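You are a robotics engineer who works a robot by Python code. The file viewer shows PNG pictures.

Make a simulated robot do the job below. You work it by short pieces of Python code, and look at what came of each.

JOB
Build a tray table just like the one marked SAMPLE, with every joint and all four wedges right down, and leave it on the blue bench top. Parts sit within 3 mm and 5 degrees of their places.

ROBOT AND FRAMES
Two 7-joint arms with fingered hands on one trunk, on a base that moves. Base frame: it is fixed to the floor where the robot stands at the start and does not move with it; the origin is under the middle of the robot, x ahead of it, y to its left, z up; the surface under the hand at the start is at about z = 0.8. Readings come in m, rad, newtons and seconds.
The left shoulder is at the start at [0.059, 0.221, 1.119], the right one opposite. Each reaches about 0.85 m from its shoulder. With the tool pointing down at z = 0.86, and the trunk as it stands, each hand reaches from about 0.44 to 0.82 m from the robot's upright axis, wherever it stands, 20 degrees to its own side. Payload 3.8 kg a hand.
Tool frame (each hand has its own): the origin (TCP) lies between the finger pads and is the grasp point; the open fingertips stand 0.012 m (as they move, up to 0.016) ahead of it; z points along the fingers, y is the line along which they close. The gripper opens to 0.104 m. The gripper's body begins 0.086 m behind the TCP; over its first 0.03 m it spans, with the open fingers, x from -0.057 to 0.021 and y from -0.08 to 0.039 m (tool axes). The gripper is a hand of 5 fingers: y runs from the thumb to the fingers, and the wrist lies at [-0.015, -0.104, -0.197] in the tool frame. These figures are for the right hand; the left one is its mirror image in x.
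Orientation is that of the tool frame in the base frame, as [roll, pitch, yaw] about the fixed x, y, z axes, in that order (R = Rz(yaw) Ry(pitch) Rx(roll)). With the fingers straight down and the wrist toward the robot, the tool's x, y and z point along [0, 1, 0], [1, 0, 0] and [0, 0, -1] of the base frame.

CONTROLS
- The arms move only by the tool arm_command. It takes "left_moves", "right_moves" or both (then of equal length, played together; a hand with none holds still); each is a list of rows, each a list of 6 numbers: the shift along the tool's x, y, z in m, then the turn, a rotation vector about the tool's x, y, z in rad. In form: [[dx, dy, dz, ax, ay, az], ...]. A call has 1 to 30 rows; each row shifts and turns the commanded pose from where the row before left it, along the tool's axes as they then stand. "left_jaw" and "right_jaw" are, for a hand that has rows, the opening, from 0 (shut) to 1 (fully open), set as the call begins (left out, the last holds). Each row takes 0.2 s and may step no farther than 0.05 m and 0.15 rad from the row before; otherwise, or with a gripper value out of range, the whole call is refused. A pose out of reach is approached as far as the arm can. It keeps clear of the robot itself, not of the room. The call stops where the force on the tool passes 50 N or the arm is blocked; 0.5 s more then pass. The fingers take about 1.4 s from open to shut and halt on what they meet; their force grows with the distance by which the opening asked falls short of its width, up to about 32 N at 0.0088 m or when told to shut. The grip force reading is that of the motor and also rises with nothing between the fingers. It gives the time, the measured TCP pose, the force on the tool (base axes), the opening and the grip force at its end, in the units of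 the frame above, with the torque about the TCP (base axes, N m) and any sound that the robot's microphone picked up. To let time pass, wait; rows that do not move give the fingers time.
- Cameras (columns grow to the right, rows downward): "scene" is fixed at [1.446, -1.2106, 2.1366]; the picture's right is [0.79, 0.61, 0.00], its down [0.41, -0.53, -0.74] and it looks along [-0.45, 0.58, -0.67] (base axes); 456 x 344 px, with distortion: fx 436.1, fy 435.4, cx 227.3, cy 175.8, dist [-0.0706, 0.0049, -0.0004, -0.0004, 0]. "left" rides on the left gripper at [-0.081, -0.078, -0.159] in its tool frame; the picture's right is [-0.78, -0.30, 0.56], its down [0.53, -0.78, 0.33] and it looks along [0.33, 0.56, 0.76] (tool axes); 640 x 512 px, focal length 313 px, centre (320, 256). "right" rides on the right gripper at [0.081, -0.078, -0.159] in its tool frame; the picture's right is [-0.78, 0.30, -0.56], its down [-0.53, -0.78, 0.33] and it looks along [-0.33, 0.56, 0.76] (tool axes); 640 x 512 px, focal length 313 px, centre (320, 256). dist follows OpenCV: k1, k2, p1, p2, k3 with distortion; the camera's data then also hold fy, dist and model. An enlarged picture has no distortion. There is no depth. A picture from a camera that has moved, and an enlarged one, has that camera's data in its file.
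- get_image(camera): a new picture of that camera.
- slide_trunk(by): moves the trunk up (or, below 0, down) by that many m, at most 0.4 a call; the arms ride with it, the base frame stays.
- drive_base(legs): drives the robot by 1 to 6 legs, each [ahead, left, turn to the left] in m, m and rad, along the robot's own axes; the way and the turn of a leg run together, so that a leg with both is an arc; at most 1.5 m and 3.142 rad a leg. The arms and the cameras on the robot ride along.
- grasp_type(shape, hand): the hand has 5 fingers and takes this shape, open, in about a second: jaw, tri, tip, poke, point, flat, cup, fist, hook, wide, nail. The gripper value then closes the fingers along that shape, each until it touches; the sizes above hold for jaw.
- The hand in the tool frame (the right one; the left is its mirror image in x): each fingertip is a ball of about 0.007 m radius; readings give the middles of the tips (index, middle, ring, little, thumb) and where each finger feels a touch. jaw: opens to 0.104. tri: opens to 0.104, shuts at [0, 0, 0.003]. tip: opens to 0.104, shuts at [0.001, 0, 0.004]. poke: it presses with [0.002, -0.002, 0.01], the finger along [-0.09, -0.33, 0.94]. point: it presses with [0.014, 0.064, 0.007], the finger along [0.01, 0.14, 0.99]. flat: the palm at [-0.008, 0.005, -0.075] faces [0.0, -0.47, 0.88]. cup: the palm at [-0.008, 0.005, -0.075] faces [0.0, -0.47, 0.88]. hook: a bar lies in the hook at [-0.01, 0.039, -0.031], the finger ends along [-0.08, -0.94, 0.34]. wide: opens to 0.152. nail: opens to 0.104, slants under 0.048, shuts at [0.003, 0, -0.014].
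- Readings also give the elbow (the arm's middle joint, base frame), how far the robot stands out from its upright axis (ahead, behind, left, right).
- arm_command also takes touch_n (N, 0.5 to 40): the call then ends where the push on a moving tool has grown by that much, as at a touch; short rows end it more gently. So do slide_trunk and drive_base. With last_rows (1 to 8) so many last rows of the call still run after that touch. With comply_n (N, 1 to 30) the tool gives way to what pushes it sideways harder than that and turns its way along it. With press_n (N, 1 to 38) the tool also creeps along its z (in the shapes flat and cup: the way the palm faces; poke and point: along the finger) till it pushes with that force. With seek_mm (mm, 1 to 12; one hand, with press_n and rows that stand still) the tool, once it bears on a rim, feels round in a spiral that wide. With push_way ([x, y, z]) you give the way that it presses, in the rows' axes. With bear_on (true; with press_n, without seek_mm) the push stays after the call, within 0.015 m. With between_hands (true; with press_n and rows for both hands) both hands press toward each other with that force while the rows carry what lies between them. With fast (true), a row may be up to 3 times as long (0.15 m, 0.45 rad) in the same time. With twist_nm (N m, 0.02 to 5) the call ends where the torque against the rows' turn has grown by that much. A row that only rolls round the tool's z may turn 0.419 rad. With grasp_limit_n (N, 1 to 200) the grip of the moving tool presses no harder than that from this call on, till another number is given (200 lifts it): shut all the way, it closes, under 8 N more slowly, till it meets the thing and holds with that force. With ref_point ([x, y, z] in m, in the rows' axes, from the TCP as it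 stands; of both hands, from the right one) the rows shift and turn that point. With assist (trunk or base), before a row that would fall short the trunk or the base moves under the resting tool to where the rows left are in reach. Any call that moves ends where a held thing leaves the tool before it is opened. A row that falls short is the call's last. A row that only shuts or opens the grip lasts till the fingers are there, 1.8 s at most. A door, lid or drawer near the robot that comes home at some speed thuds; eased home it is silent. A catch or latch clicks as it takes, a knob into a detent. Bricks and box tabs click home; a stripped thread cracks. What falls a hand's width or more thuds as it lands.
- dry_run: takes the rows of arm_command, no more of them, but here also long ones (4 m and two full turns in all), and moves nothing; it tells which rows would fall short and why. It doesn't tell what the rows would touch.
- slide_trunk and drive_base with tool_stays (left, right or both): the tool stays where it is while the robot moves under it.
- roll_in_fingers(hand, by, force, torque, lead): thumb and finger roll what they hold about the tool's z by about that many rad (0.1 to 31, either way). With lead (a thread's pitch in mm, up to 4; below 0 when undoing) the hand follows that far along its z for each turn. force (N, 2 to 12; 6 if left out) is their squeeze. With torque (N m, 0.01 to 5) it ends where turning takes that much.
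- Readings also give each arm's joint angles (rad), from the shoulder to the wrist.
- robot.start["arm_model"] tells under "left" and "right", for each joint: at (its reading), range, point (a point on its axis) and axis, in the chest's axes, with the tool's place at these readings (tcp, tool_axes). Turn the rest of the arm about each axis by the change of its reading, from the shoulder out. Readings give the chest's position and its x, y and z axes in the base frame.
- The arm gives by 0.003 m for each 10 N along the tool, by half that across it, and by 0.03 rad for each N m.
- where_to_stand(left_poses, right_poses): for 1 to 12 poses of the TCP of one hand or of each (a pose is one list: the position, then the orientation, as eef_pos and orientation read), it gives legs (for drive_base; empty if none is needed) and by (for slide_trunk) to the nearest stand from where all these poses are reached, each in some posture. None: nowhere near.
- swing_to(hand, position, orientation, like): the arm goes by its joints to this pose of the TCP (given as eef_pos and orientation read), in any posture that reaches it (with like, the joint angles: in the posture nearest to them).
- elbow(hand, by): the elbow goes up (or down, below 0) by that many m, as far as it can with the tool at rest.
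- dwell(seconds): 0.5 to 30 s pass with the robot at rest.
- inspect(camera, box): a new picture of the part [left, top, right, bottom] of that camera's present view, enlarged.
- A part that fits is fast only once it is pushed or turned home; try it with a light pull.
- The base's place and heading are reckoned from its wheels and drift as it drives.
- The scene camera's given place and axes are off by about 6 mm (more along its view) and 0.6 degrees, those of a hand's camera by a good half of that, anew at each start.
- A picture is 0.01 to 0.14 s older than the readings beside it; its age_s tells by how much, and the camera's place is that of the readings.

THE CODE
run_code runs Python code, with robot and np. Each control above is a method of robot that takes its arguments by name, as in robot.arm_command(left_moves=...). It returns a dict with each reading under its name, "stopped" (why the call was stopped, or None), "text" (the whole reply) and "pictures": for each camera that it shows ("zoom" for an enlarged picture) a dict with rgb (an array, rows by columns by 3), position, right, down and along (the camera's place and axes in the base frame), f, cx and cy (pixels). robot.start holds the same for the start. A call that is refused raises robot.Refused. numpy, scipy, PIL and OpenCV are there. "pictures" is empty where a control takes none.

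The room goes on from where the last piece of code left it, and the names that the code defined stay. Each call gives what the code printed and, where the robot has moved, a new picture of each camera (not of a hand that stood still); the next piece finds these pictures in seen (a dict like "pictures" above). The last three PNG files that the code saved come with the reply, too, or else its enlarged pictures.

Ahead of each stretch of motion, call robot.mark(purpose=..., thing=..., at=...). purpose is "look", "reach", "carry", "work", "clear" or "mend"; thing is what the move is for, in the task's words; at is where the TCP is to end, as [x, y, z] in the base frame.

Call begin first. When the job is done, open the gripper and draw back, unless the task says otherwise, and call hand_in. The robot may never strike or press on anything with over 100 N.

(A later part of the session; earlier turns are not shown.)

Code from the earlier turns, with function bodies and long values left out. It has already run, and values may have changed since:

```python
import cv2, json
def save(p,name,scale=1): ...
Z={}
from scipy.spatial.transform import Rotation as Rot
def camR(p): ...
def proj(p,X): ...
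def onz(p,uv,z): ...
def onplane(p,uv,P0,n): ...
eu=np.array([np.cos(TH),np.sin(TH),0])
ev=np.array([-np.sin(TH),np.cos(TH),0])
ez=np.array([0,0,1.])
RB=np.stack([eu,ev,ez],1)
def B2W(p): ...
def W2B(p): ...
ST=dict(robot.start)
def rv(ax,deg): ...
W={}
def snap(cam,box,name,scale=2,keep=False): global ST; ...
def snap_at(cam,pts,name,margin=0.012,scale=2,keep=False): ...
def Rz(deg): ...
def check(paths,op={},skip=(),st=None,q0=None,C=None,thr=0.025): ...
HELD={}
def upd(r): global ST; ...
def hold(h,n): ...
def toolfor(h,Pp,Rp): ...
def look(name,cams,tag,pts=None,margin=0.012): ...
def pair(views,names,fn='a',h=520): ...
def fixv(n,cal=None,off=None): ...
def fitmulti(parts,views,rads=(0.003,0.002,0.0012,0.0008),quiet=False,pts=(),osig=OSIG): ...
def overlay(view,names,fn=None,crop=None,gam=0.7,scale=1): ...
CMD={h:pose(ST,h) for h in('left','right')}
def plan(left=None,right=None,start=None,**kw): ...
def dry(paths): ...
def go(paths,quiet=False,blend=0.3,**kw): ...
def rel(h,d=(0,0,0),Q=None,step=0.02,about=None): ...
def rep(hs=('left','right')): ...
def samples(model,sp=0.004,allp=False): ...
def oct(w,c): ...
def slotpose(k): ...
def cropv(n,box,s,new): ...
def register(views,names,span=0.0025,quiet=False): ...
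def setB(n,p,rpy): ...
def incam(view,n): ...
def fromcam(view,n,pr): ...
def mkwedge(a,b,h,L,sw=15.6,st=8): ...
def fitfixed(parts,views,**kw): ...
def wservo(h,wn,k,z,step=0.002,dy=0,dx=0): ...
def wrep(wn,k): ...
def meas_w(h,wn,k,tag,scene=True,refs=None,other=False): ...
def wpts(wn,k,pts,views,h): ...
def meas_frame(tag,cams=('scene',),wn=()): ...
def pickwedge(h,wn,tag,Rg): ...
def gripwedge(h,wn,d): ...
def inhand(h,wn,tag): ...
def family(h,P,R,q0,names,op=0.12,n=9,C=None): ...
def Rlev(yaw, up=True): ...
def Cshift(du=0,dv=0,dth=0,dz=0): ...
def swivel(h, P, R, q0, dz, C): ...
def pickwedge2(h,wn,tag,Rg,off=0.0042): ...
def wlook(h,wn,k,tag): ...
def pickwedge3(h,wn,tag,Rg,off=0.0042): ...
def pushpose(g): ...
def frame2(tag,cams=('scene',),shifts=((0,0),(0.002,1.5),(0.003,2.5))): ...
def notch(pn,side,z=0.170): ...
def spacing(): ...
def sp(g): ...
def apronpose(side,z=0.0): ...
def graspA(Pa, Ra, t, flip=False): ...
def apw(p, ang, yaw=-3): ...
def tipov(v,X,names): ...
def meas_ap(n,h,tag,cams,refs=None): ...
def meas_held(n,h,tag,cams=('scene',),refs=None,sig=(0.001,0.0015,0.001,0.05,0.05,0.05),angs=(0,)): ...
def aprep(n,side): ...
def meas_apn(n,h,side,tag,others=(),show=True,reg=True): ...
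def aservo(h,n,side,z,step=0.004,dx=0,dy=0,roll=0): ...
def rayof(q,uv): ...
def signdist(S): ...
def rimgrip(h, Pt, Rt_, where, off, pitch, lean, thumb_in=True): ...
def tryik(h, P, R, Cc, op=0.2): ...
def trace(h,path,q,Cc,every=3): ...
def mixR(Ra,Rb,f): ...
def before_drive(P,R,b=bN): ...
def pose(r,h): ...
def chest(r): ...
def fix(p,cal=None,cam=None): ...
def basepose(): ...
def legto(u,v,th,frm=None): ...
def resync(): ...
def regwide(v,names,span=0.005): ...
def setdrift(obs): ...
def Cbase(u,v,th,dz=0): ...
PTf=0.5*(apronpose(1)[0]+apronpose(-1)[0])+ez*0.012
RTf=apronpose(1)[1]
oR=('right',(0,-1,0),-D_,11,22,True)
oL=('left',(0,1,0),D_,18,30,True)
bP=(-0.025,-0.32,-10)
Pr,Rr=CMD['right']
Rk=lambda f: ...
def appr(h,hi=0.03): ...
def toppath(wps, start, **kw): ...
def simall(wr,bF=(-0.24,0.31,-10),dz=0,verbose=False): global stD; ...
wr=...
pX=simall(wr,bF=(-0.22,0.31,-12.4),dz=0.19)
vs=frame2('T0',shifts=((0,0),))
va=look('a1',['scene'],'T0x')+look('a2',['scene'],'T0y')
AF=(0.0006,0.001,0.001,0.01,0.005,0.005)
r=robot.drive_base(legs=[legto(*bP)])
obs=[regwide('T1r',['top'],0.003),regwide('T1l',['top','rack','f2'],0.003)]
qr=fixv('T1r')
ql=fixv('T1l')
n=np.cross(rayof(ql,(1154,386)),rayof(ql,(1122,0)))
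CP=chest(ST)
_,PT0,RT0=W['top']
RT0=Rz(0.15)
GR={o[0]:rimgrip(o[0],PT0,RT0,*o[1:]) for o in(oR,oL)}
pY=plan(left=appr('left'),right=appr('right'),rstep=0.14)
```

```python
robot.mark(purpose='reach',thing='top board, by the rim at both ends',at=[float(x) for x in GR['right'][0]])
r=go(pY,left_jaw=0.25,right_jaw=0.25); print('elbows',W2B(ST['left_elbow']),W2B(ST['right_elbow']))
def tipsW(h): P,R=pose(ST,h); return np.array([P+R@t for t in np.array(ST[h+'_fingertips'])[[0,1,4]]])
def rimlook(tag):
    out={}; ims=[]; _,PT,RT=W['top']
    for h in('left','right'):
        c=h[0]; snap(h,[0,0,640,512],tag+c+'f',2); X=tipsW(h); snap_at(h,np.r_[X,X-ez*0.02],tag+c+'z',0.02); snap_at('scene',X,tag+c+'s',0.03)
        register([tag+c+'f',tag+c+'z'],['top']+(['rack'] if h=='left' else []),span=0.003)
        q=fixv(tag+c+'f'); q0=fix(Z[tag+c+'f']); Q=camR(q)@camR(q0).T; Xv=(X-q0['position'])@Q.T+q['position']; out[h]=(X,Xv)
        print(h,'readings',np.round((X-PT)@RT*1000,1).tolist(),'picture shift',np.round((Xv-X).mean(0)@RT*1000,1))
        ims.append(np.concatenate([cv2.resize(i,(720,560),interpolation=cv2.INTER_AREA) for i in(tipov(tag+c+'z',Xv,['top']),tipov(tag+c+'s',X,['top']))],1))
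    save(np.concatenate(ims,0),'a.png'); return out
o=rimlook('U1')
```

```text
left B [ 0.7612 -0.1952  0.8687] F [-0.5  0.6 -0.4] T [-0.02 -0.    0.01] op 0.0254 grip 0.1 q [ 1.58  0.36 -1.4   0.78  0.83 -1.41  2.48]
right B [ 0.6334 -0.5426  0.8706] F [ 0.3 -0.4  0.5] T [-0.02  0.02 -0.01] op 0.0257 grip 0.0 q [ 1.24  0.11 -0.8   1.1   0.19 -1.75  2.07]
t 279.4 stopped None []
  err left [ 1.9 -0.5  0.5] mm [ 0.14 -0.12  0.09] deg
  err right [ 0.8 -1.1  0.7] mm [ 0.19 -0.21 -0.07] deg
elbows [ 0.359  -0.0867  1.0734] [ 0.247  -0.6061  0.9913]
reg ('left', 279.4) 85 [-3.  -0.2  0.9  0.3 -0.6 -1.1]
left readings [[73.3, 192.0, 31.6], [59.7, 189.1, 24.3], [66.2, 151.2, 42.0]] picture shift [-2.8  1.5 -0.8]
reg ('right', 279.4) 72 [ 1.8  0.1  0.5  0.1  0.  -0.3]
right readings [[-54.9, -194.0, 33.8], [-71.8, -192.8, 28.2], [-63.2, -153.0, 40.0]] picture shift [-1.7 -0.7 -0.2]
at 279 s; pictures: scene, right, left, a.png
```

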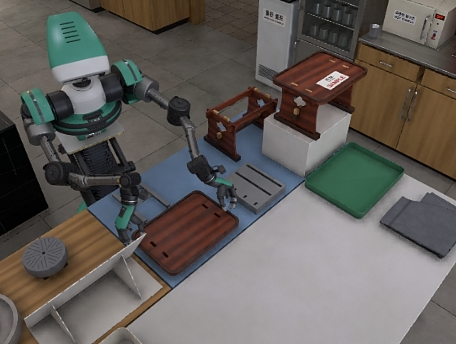

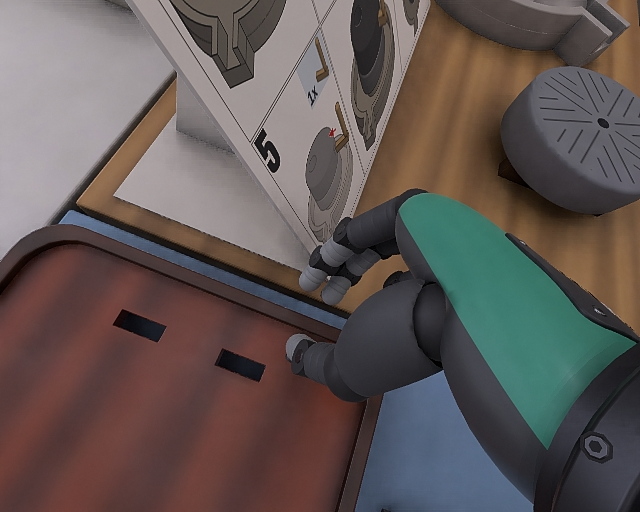

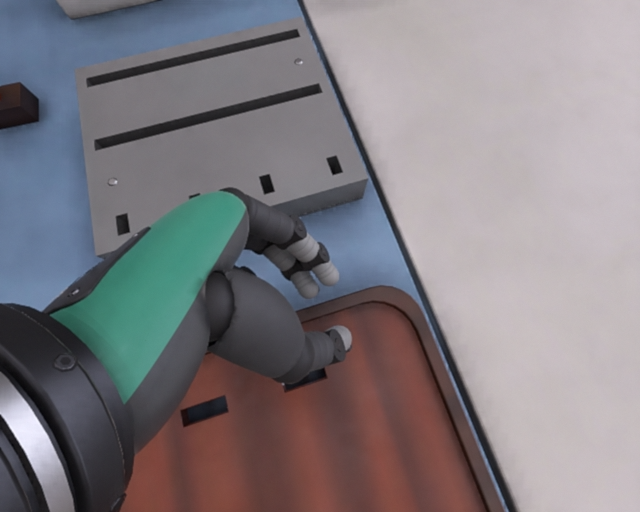

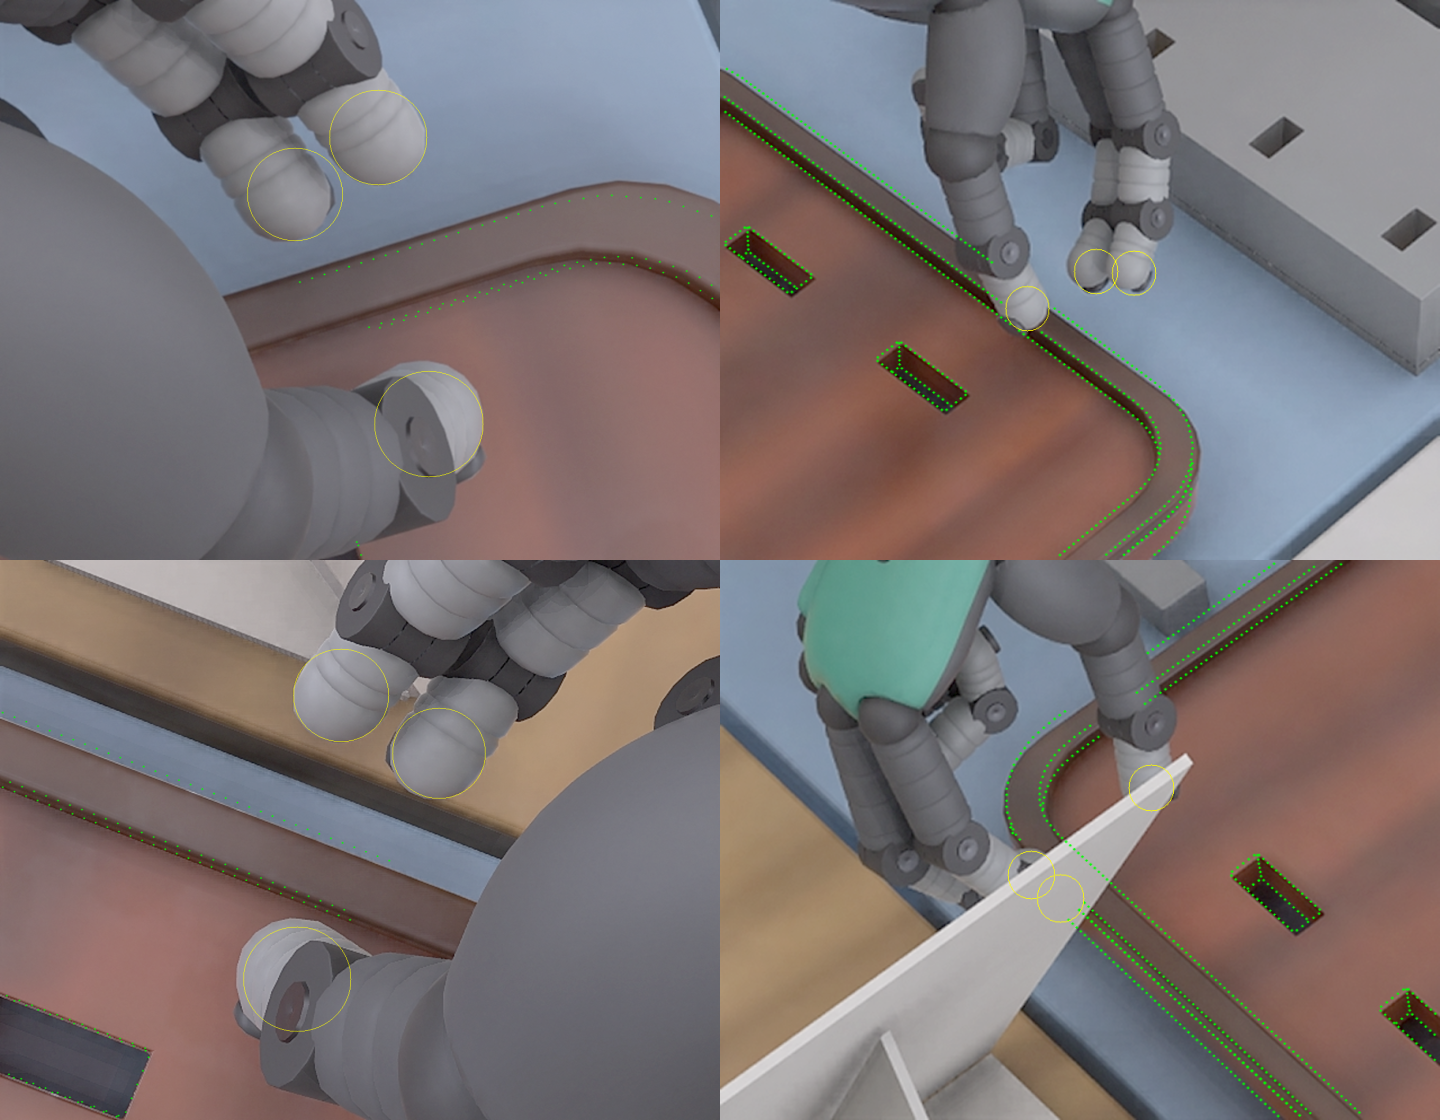

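```python
tg={'left':(GR['left'][0]+eu*0.002-ev*0.0005-ez*0.0012,GR['left'][1]),'right':(GR['right'][0]+eu*0.0015+ev*0.001-ez*0.0015,GR['right'][1])}
p=plan(left=[(tg['left'][0]+ez*0.013,tg['left'][1],0.009),tg['left']+(0.005,)],right=[(tg['right'][0]+ez*0.013,tg['right'][1],0.009),tg['right']+(0.005,)],w=1.5)
r=go(p,touch_n=3)
o=rimlook('U2')
```

```text
left B [ 0.7604 -0.1933  0.8366] F [0.8 0.3 0.4] T [ 0.01  0.02 -0.01] op 0.0254 grip 0.0 q [ 1.53  0.34 -1.4   0.74  0.8  -1.35  2.48]
right B [ 0.6336 -0.5421  0.8386] F [-0.7 -0.5  0.5] T [-0.01 -0.03 -0.05] op 0.0257 grip 0.1 q [ 1.2   0.1  -0.81  1.05  0.17 -1.69  2.08]
t 281.5 stopped None ['right_touch: [-, -, -, -, [-0.0062, -0.023, 0.0115]]']
  err left [-0.9 -0.1 -0.4] mm [ 0.14 -0.12  0.09] deg
  err right [-0.5  0.4  0.2] mm [-0.36  0.29 -0.01] deg
reg ('left', 281.5) 97 [-3.8 -1.4  2.9  0.6 -0.5 -0.6]
left readings [[72.6, 193.9, -0.5], [59.0, 191.0, -7.8], [65.5, 153.2, 9.9]] picture shift [-3.   3.4 -2.4]
reg ('right', 281.5) 65 [ 0.4 -0.2  1.4  0.1 -0.  -0.3]
right readings [[-54.6, -193.5, 1.9], [-71.5, -192.4, -3.5], [-62.8, -152.5, 7.8]] picture shift [-0.3 -0.8 -1.1]
at 282 s; pictures: scene, right, left, a.png
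```

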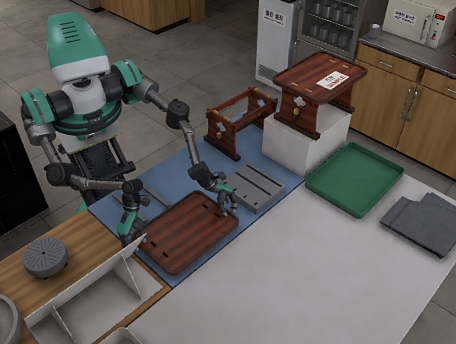

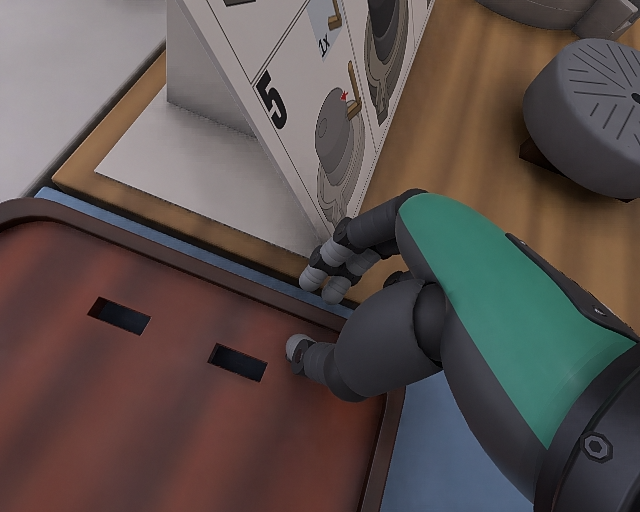

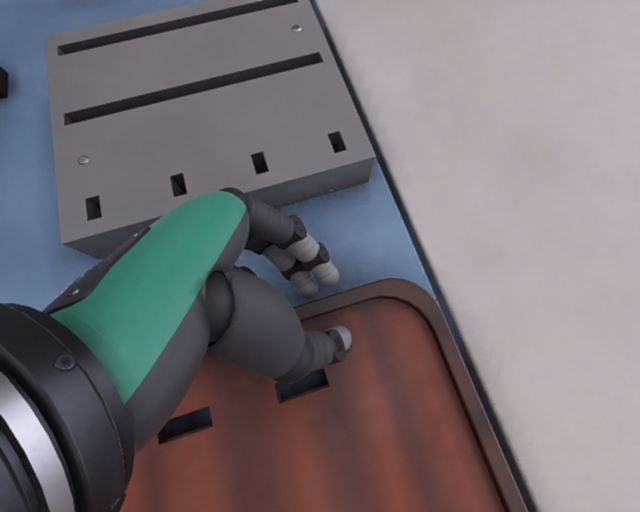

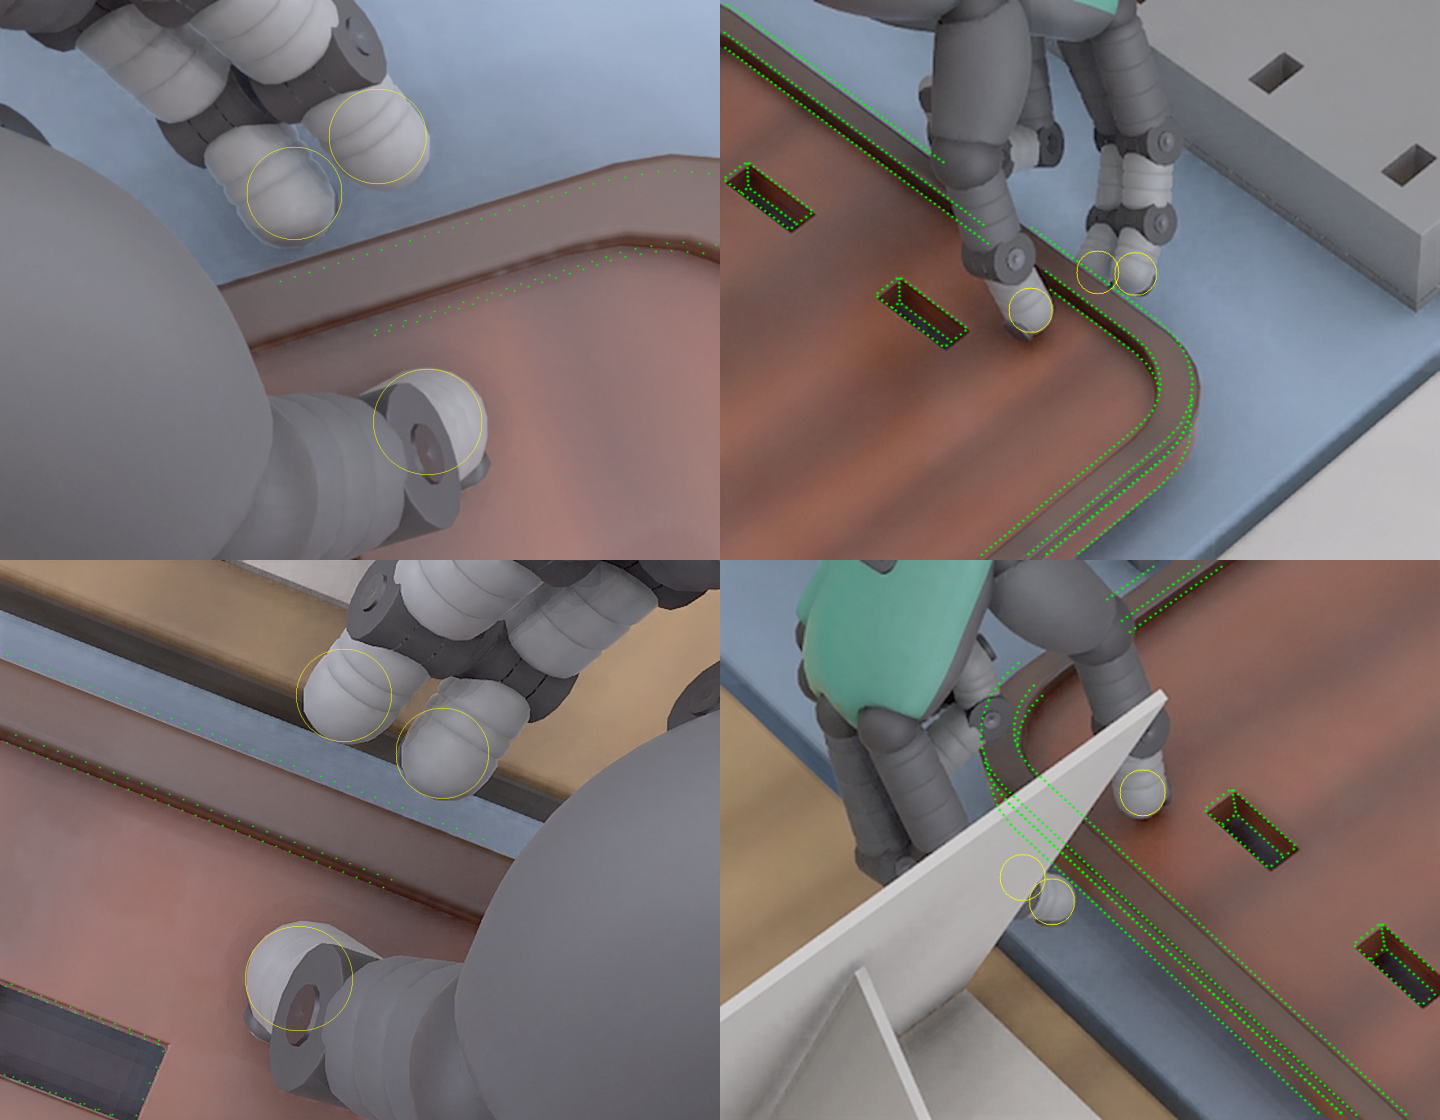

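```python
r=go(plan(left=[rel('left',ev*0.0013+eu*0.001)],right=[rel('right',-ev*0.001+ez*0.0008)],w=0.01),quiet=True,blend=0)
r=robot.arm_command(left_moves=[[0]*6],right_moves=[[0]*6],left_jaw=0.0,right_jaw=0.0,grasp_limit_n=26); upd(r); rep()
vt=look('top',['scene'],'U3t'); fitmulti({'top':(0.002,0.002,0.0003,0.002,0.002,0.01)},vt,rads=(0.002,0.0012,0.0008))
o=rimlook('U3')
_,PT,RT=W['top']
import re
def touches(h):
    l=[x for x in ST['text'].split('\n') if x.startswith(h+'_touch')]
    if not l: return []
    P,R=pose(ST,h); return [P+R@np.array(eval(m)) for m in re.findall(r'\[[-0-9., e]+\]',l[0])]
for h in('left','right'): print(h,'touch in top frame',[np.round((x-PT)@RT*1000,1).tolist() for x in touches(h)])
```

```text
left B [ 0.7628 -0.1913  0.8378] F [0.6 1.  2.8] T [ 0.02 -0.01  0.  ] op 0.0048 grip 25.7 q [ 1.53  0.34 -1.4   0.73  0.8  -1.35  2.48]
right B [ 0.6354 -0.5436  0.8407] F [ 0.9 -2.1  3.1] T [ 0.   -0.01 -0.02] op 0.0034 grip 26.3 q [ 1.2   0.1  -0.81  1.06  0.17 -1.7   2.08]
t 283.5 stopped None ['left_touch: [[-0.0085, 0.004, 0.0052], [0.01, 0.007, 0.0061], -, -, [0.0003, -0.007, 0.0052]]', 'right_touch: [[0.008, 0.0052, 0.0061], [-0.0094, 0.0066, 0.0048], -, -, [0.0001, -0.0043, 0.0051]]']
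top B [ 0.6973 -0.3681  0.8316] rpy [-0.13  0.13  0.27] [('U3ts', 395, 0.35)]
reg ('left', 283.5) 98 [-4.1 -0.4  2.9  0.5 -0.6 -0.7]
left readings [[74.5, 184.9, 4.1], [60.1, 184.6, -3.6], [69.2, 164.8, 8.2]] picture shift [-3.5  2.6 -2.7]
reg ('right', 283.5) 49 [-0.3  0.5 -0.5 -0.1 -0.   0. ]
right readings [[-52.6, -184.1, 6.0], [-70.0, -184.8, -0.3], [-60.1, -165.0, 7.8]] picture shift [0.2 0.7 0.2]
left touch in top frame [[76.3, 180.2, 5.4], [60.7, 179.9, -5.2], [68.6, 168.3, 4.5]]
right touch in top frame [[-53.1, -179.9, 5.0], [-69.7, -180.2, -0.5], [-60.7, -170.2, 4.8]]
at 284 s; pictures: scene, right, left, a.png
```

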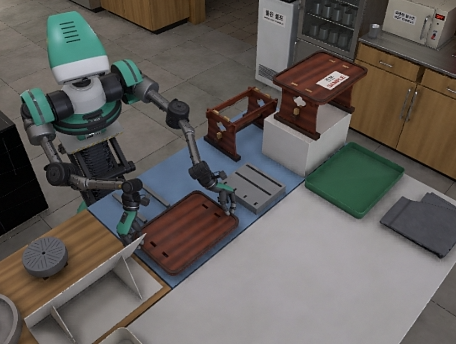

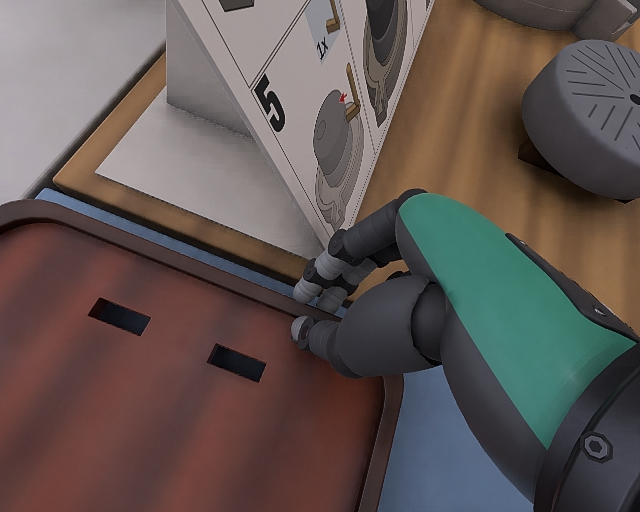

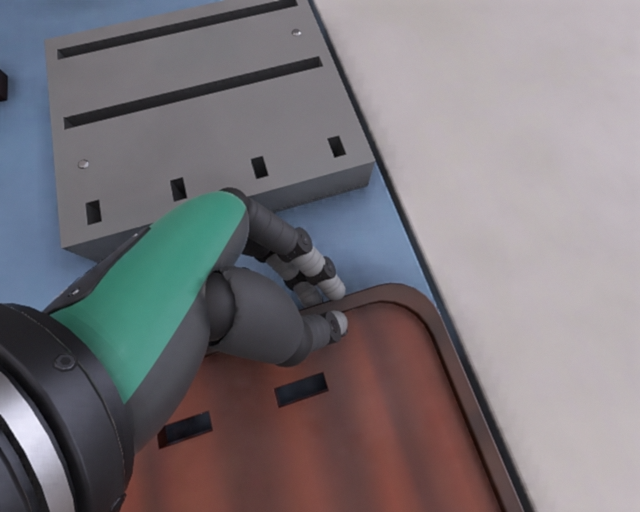

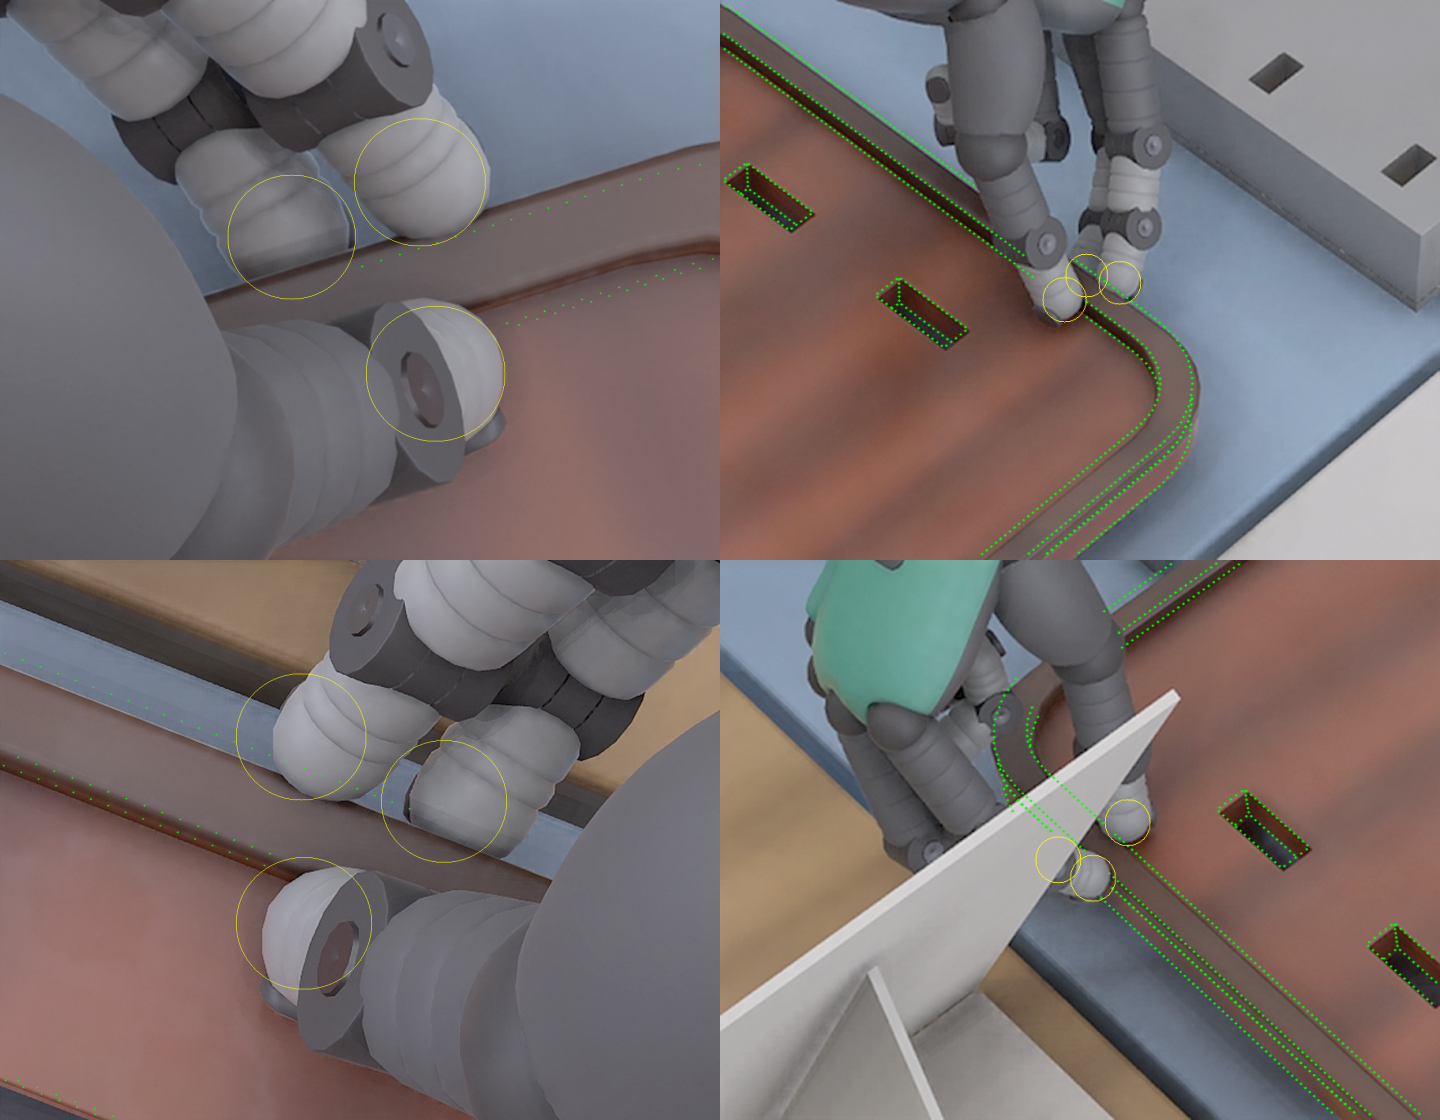

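```python
for h in('left','right'): hold(h,'top')
robot.mark(purpose='carry',thing='top board onto the four tenons',at=[float(x) for x in toolfor('right',PTf,RTf)[0]])
PTs,RTs=W['top'][1:]
r=go(plan(left=[rel('left',ez*0.014,step=0.003)],right=[rel('right',ez*0.014,step=0.003)],w=1.5),blend=0)
def meas_top(tag,refs={'left':None,'right':None},show=True):
    # the top by the scene camera; then each hand's view of it
    _,P0,R0=W['top']; vt=look('top',['scene'],tag+'t'); best=None
    for a_ in(0,1.5,-1.5):
        for dz in(0,-0.003):
            W['top']=('top' if False else W['top'][0],P0+ez*dz,rv(ev,a_)@R0); s=fitmulti({'top':(0.002,0.002,0.002,0.02,0.03,0.02)},vt,rads=(0.003,0.0015,0.0008),quiet=True)
            if best is None or s>best[0]: best=(s,W['top'])
    W['top']=best[1]; print('score',round(best[0]),'top',W2B(W['top'][1]),np.round(np.degrees(Rot.from_matrix(RB.T@W['top'][2]).as_euler('xyz')),2))
    if show: overlay(vt[0],['top'],'a')
    return vt
vt=meas_top('U4')
for h in('left','right'): print(h,'touch in top frame',[np.round((x-W['top'][1])@W['top'][2]*1000,1).tolist() for x in touches(h)])
```

```text
left B [ 0.7629 -0.1909  0.8469] F [ 2.2  3.9 -3.4] T [ 0.1   0.   -0.04] op 0.0037 grip 26.0 q [ 1.55  0.35 -1.39  0.74  0.8  -1.37  2.46]
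right B [ 0.6352 -0.5444  0.8504] F [-1.6 -3.3 -2.4] T [-0.08 -0.03 -0.01] op 0.0015 grip 26.1 q [ 1.22  0.1  -0.8   1.06  0.17 -1.72  2.07]
t 285.4 stopped None ['left_touch: [-, [0.0137, 0.0068, 0.0093], -, -, [0.0037, -0.0024, 0.0052]]', 'right_touch: [[0.007, 0.0022, 0.007], [-0.0105, 0.0038, 0.0035], -, -, [-0.0042, -0.0037, 0.0084]]']
  err left [ 1.3  1.1 -3.8] mm [ 0.06  0.14 -0.23] deg
  err right [ 1.4 -1.2 -2.9] mm [-0.25  0.33 -0.07] deg
score 191 top [ 0.696  -0.3668  0.8362] [-0.14  0.13  0.03]
left touch in top frame [[59.8, 177.8, -5.0], [66.4, 171.6, 5.9]]
right touch in top frame [[-51.8, -179.1, 9.3], [-69.4, -180.1, 5.9], [-61.7, -172.3, 5.1]]
at 285 s; pictures: scene, right, left, a.png
```

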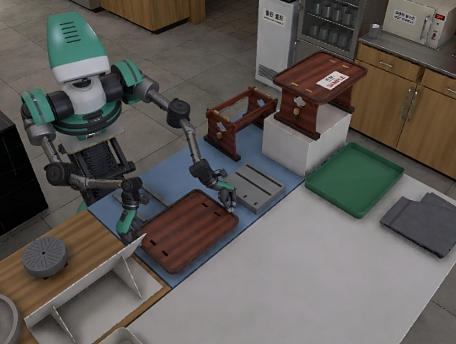

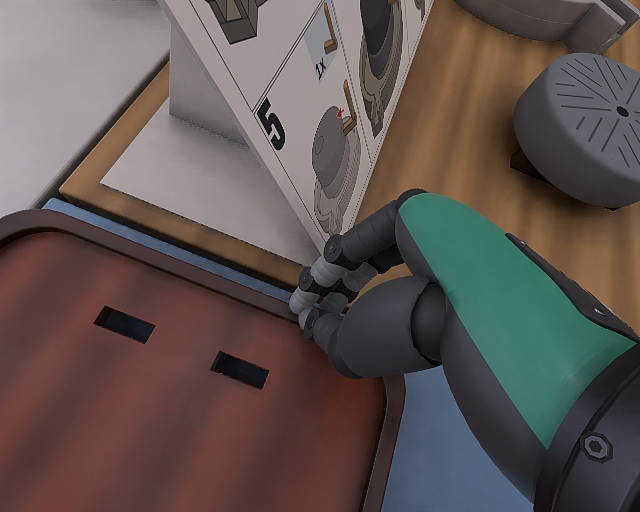

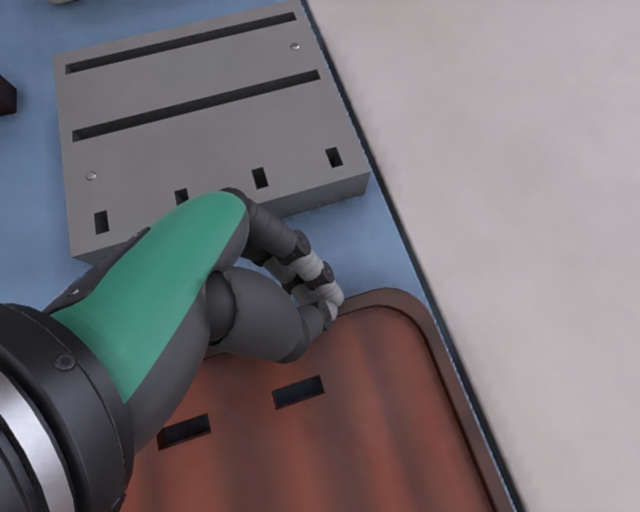

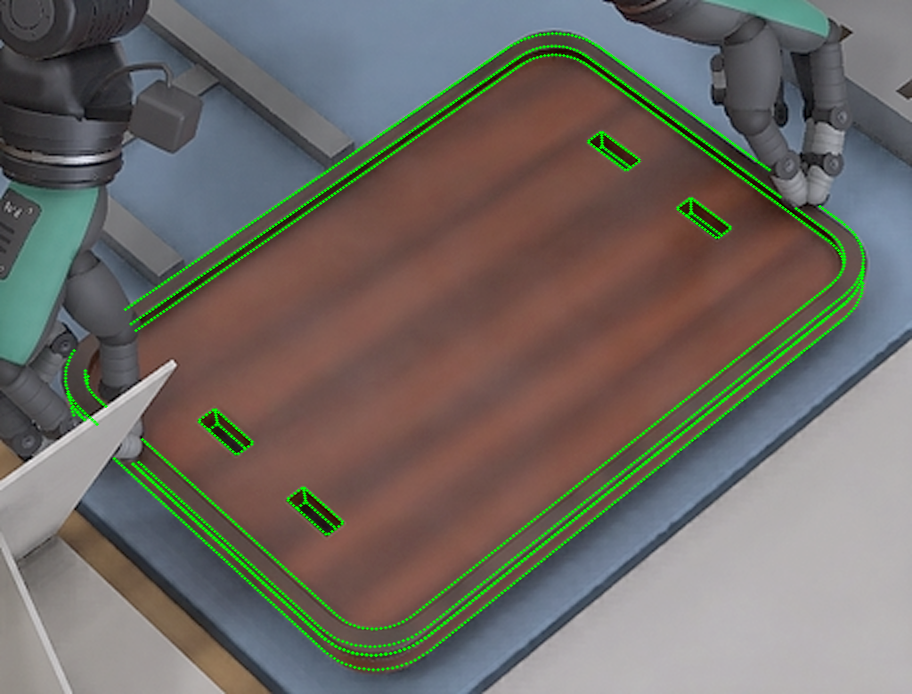

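```python
robot.mark(purpose='mend',thing='set the top board back on its stand',at=[float(x) for x in pose(ST,'right')[0]-ez*0.007])
HELD.clear()
r=go(plan(left=[rel('left',-ez*0.0105,step=0.003)],right=[rel('right',-ez*0.0105,step=0.003)],w=1),blend=0)
vt=meas_top('U5',show=False)
for h in('left','right'): print(h,'touch in top frame',[np.round((x-W['top'][1])@W['top'][2]*1000,1).tolist() for x in touches(h)])
save((255*(Z['U2ls']['rgb']/255.)**0.6).astype(np.uint8),'a.png')
```

```text
left B [ 0.7626 -0.189   0.8427] F [2.9 4.  5.4] T [ 0.16 -0.05 -0.06] op 0.0037 grip 25.9 q [ 1.56  0.35 -1.44  0.73  0.84 -1.34  2.48]
right B [ 0.6354 -0.5441  0.8437] F [ 0.2 -2.9 -0.3] T [ 0.   -0.03 -0.02] op 0.0015 grip 25.9 q [ 1.22  0.11 -0.83  1.05  0.19 -1.7   2.09]
t 286.7 stopped None ['left_touch: [-, [0.0145, 0.0073, 0.009], -, -, [0.003, -0.0012, 0.0059]]', 'right_touch: [[0.0071, 0.0023, 0.0067], [-0.0112, 0.0035, 0.0041], -, -, [-0.0049, -0.0043, 0.0077]]']
  err left [0.9 3.  2.5] mm [-0.03 -0.22 -0.14] deg
  err right [ 1.6 -0.9  0.9] mm [-0.17 -0.08 -0.08] deg
score 184 top [ 0.6968 -0.3671  0.8313] [-0.07 -0.69  0.09]
left touch in top frame [[58.1, 180.3, -5.7], [66.6, 174.8, 4.9]]
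right touch in top frame [[-52.4, -178.5, 8.8], [-70.5, -178.9, 4.5], [-63.3, -171.1, 4.9]]
at 287 s; pictures: scene, right, left, a.png
```

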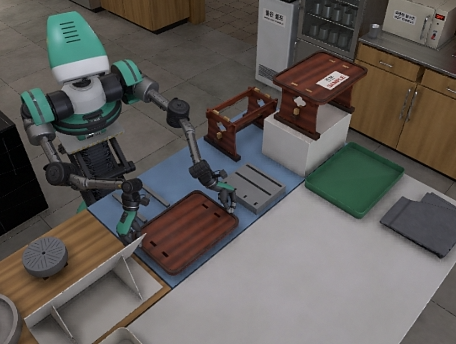

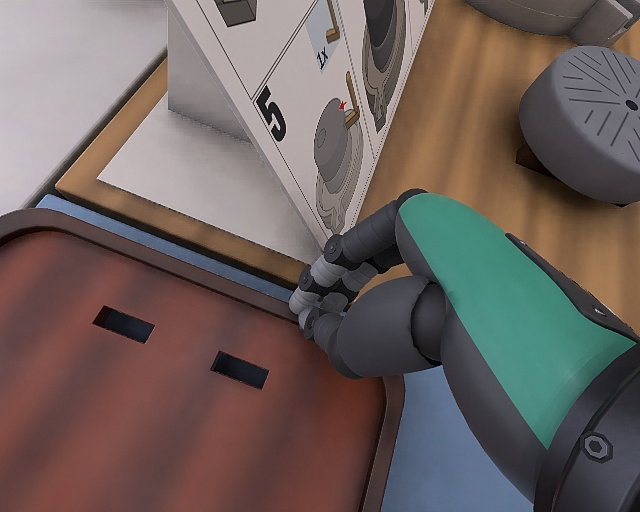

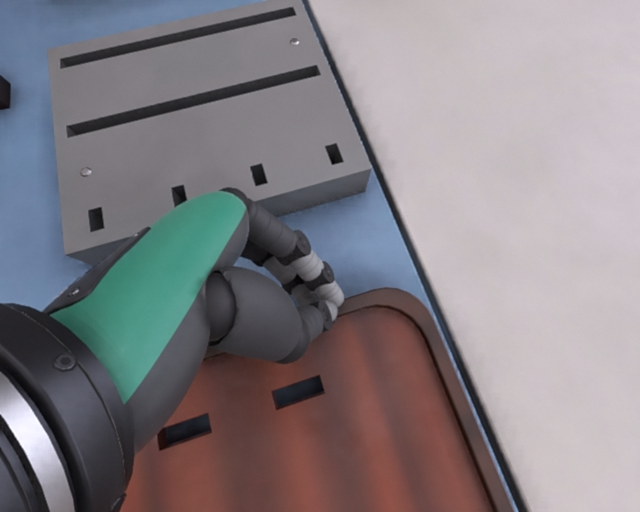

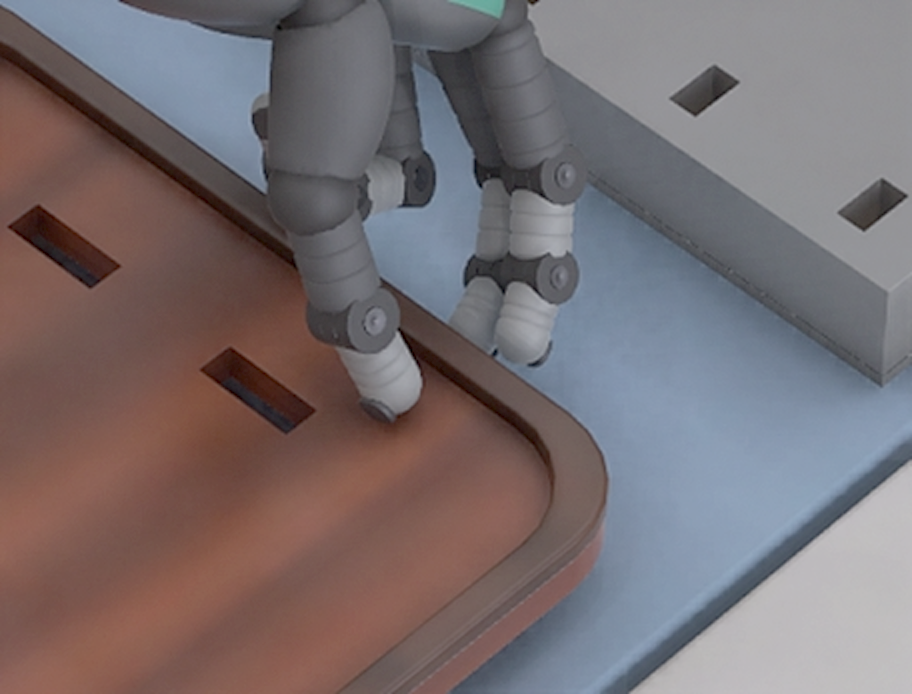

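```python
q=fixv('U2ls'); P,R=pose(Z['U2ls']['st'],'left'); print(Z['U2ls']['st']['left_fingertips'])
for nm,uv,x in(('PIP',(563,175),-0.018),('DIP',(558,278),-0.017),('tip',(523,335),-0.009),('tip nail',(538,366),-0.009),('th IP',(374,320),-0.009),('th tip',(392,388),0.0),('th nail',(392,421),0.0),('ring PIP',(418,181),0.017)):
    print(nm,np.round(R.T@(onplane(q,uv,P+R[:,0]*x,R[:,0])-P)*1000,1))
print('mm/px',((P-q['position'])@q['along'])/q['f']*1000)
# side of the top
_,PT,RT=W['top']
snap_at('scene',np.array([PT+RT@[0.13,y,z] for y in(-0.18,-0.05) for z in(0,-0.03)]),'U6a',0.01); snap_at('scene',np.array([PT+RT@[0.13,y,z] for y in(0.05,0.18) for z in(0,-0.03)]),'U6b',0.01)
save(np.concatenate([(255*(Z[v]['rgb']/255.)**0.45).astype(np.uint8) for v in('U6a','U6b')],1),'a.png')
```

```text
[[-0.0079, 0.0202, 0.0041], [0.0078, 0.0196, 0.004], [0.0249, -0.0074, -0.0544], [0.0362, -0.0083, -0.0608], [-0.0005, -0.0218, 0.0028]]
PIP [-18.   33.5 -35.4]
DIP [-17.   26.1 -10.6]
tip [-9.  18.3  2.2]
tip nail [-9.  21.6 11.5]
th IP [ -9.  -32.6 -17.8]
th tip [ -0.  -21.8   3.7]
th nail [ -0.  -23.9  11.6]
ring PIP [ 17.   17.6 -37.5]
mm/px 0.250147145129165
at 287 s; pictures: a.png
```

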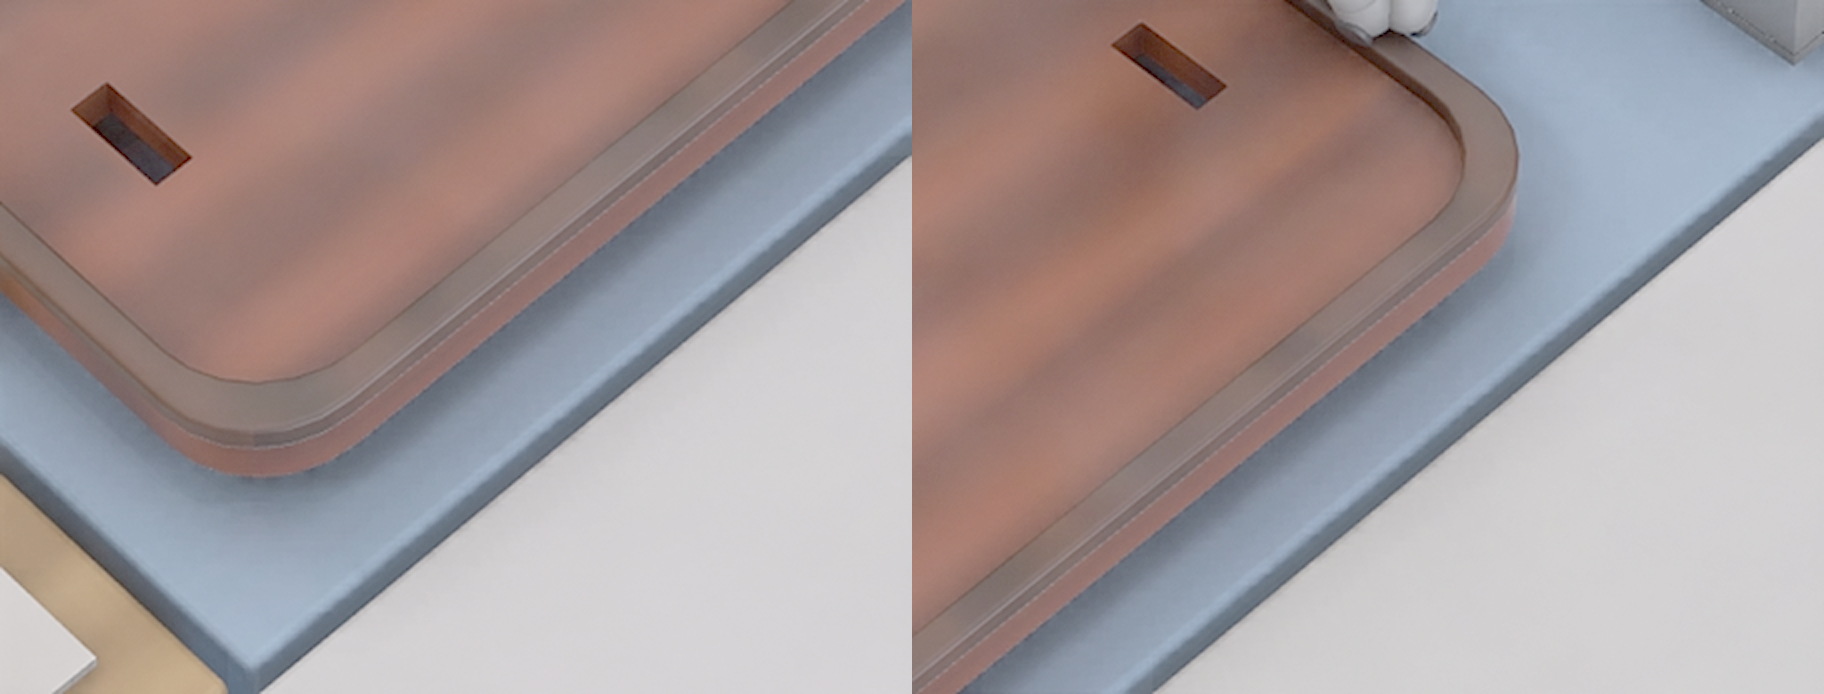

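```python
for h in('left','right'): hold(h,'top')
dsl=-eu*0.045+ev*0.004
robot.mark(purpose='mend',thing='slide the top board clear of the sign',at=[float(x) for x in pose(ST,'right')[0]+dsl])
p=plan(left=[rel('left',ez*0.003+dsl*0.05,step=0.002),rel('left',ez*0.003+dsl,step=0.007)],right=[rel('right',ez*0.0003+dsl*0.05,step=0.0013),rel('right',ez*0.0003+dsl,step=0.007)],w=1.5)
d=dry(p)
r=go(p,blend=0,touch_n=12)
vt=meas_top('U7'); HELD.clear()
for h in('left','right'): print(h,'touch in top frame',[np.round((x-W['top'][1])@W['top'][2]*1000,1).tolist() for x in touches(h)])
```

```text
DRY every row is in reach
left B [ 0.7176 -0.1849  0.8441] F [ 2.7  3.2 -0.8] T [ 0.13 -0.03 -0.01] op 0.0036 grip 26.0 q [ 1.52  0.55 -1.43  1.13  0.81 -1.47  2.63]
right B [ 0.5901 -0.5405  0.8439] F [ 0.9 -3.2  3.3] T [-0.01 -0.06 -0.02] op 0.0015 grip 25.5 q [ 1.1   0.21 -0.82  1.35  0.18 -1.83  2.13]
t 289.6 stopped None ['left_touch: [-, [0.0129, 0.007, 0.0091], -, -, [0.0048, -0.0028, 0.0058]]', 'right_touch: [[0.0064, 0.0024, 0.0073], [-0.0116, 0.0034, 0.0036], -, -, [-0.0028, -0.004, 0.0072]]']
  err left [0.9 3.  0.9] mm [ 0.01 -0.16 -0.11] deg
  err right [ 1.4 -1.2  0.8] mm [-0.07 -0.09  0.02] deg
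score 188 top [ 0.6503 -0.3619  0.8284] [ 0.1  -0.47  0.11]
left touch in top frame [[61.1, 179.1, -0.9], [66.5, 171.9, 8.7]]
right touch in top frame [[-51.7, -180.0, 11.5], [-69.8, -180.4, 8.2], [-60.3, -173.1, 9.5]]
at 290 s; pictures: scene, right, left, a.png
```

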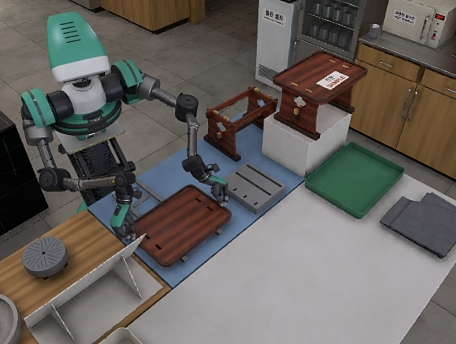

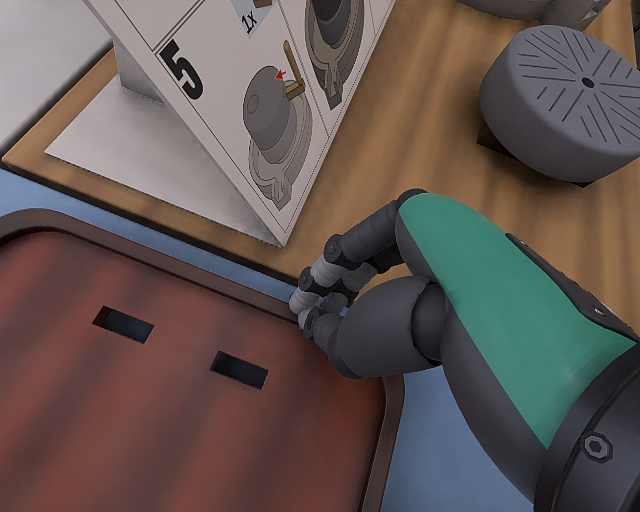

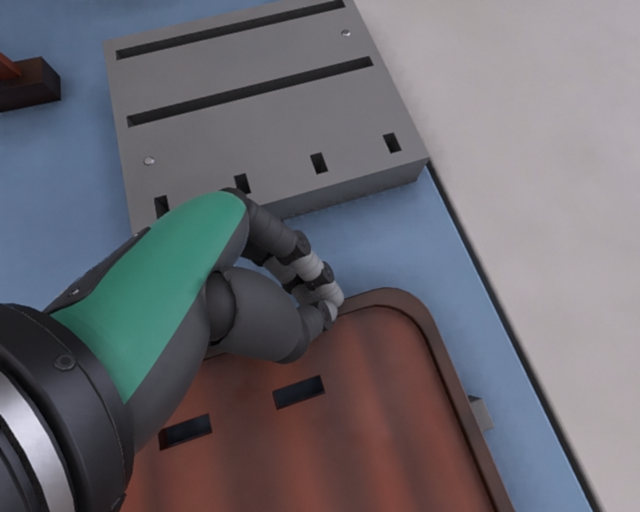

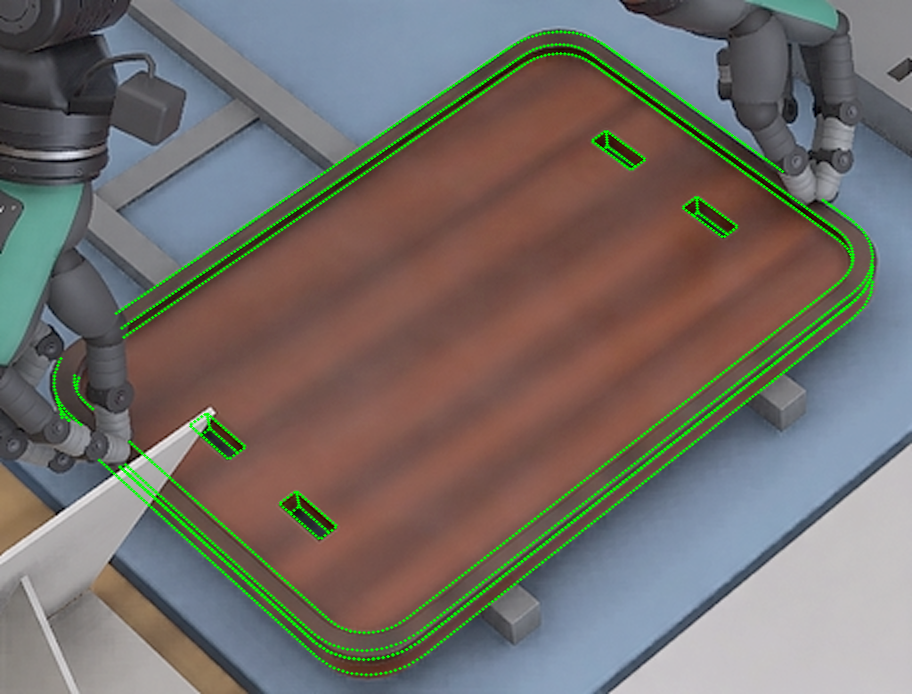

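```python
q=fixv('U7ts'); A=onz(q,(517,645),0.80); Bq=onz(q,(783,431),0.80); print(W2B(A),W2B(Bq))
snap_at('scene',np.array([A,A+ez*0.02]),'U8a',0.03); snap_at('scene',np.array([Bq,Bq+ez*0.02]),'U8b',0.03)
ims=[]
for v,X in(('U8a',A),('U8b',Bq)):
    q=fixv(v); u=proj(q,X); b=(int(u[0]-150),int(u[1]-200),int(u[0]+150),int(u[1]+60)); cropv(v,b,2.5,v+'c'); ims.append((255*(Z[v+'c']['rgb']/255.)**0.55).astype(np.uint8)); print(Z[v+'c']['rgb'].shape)
save(np.concatenate(ims,1),'a.png')
```

```text
[ 0.7979 -0.4646  0.8   ] [ 0.7969 -0.2847  0.8   ]
(650, 750, 3)
(650, 750, 3)
at 290 s; pictures: a.png
```

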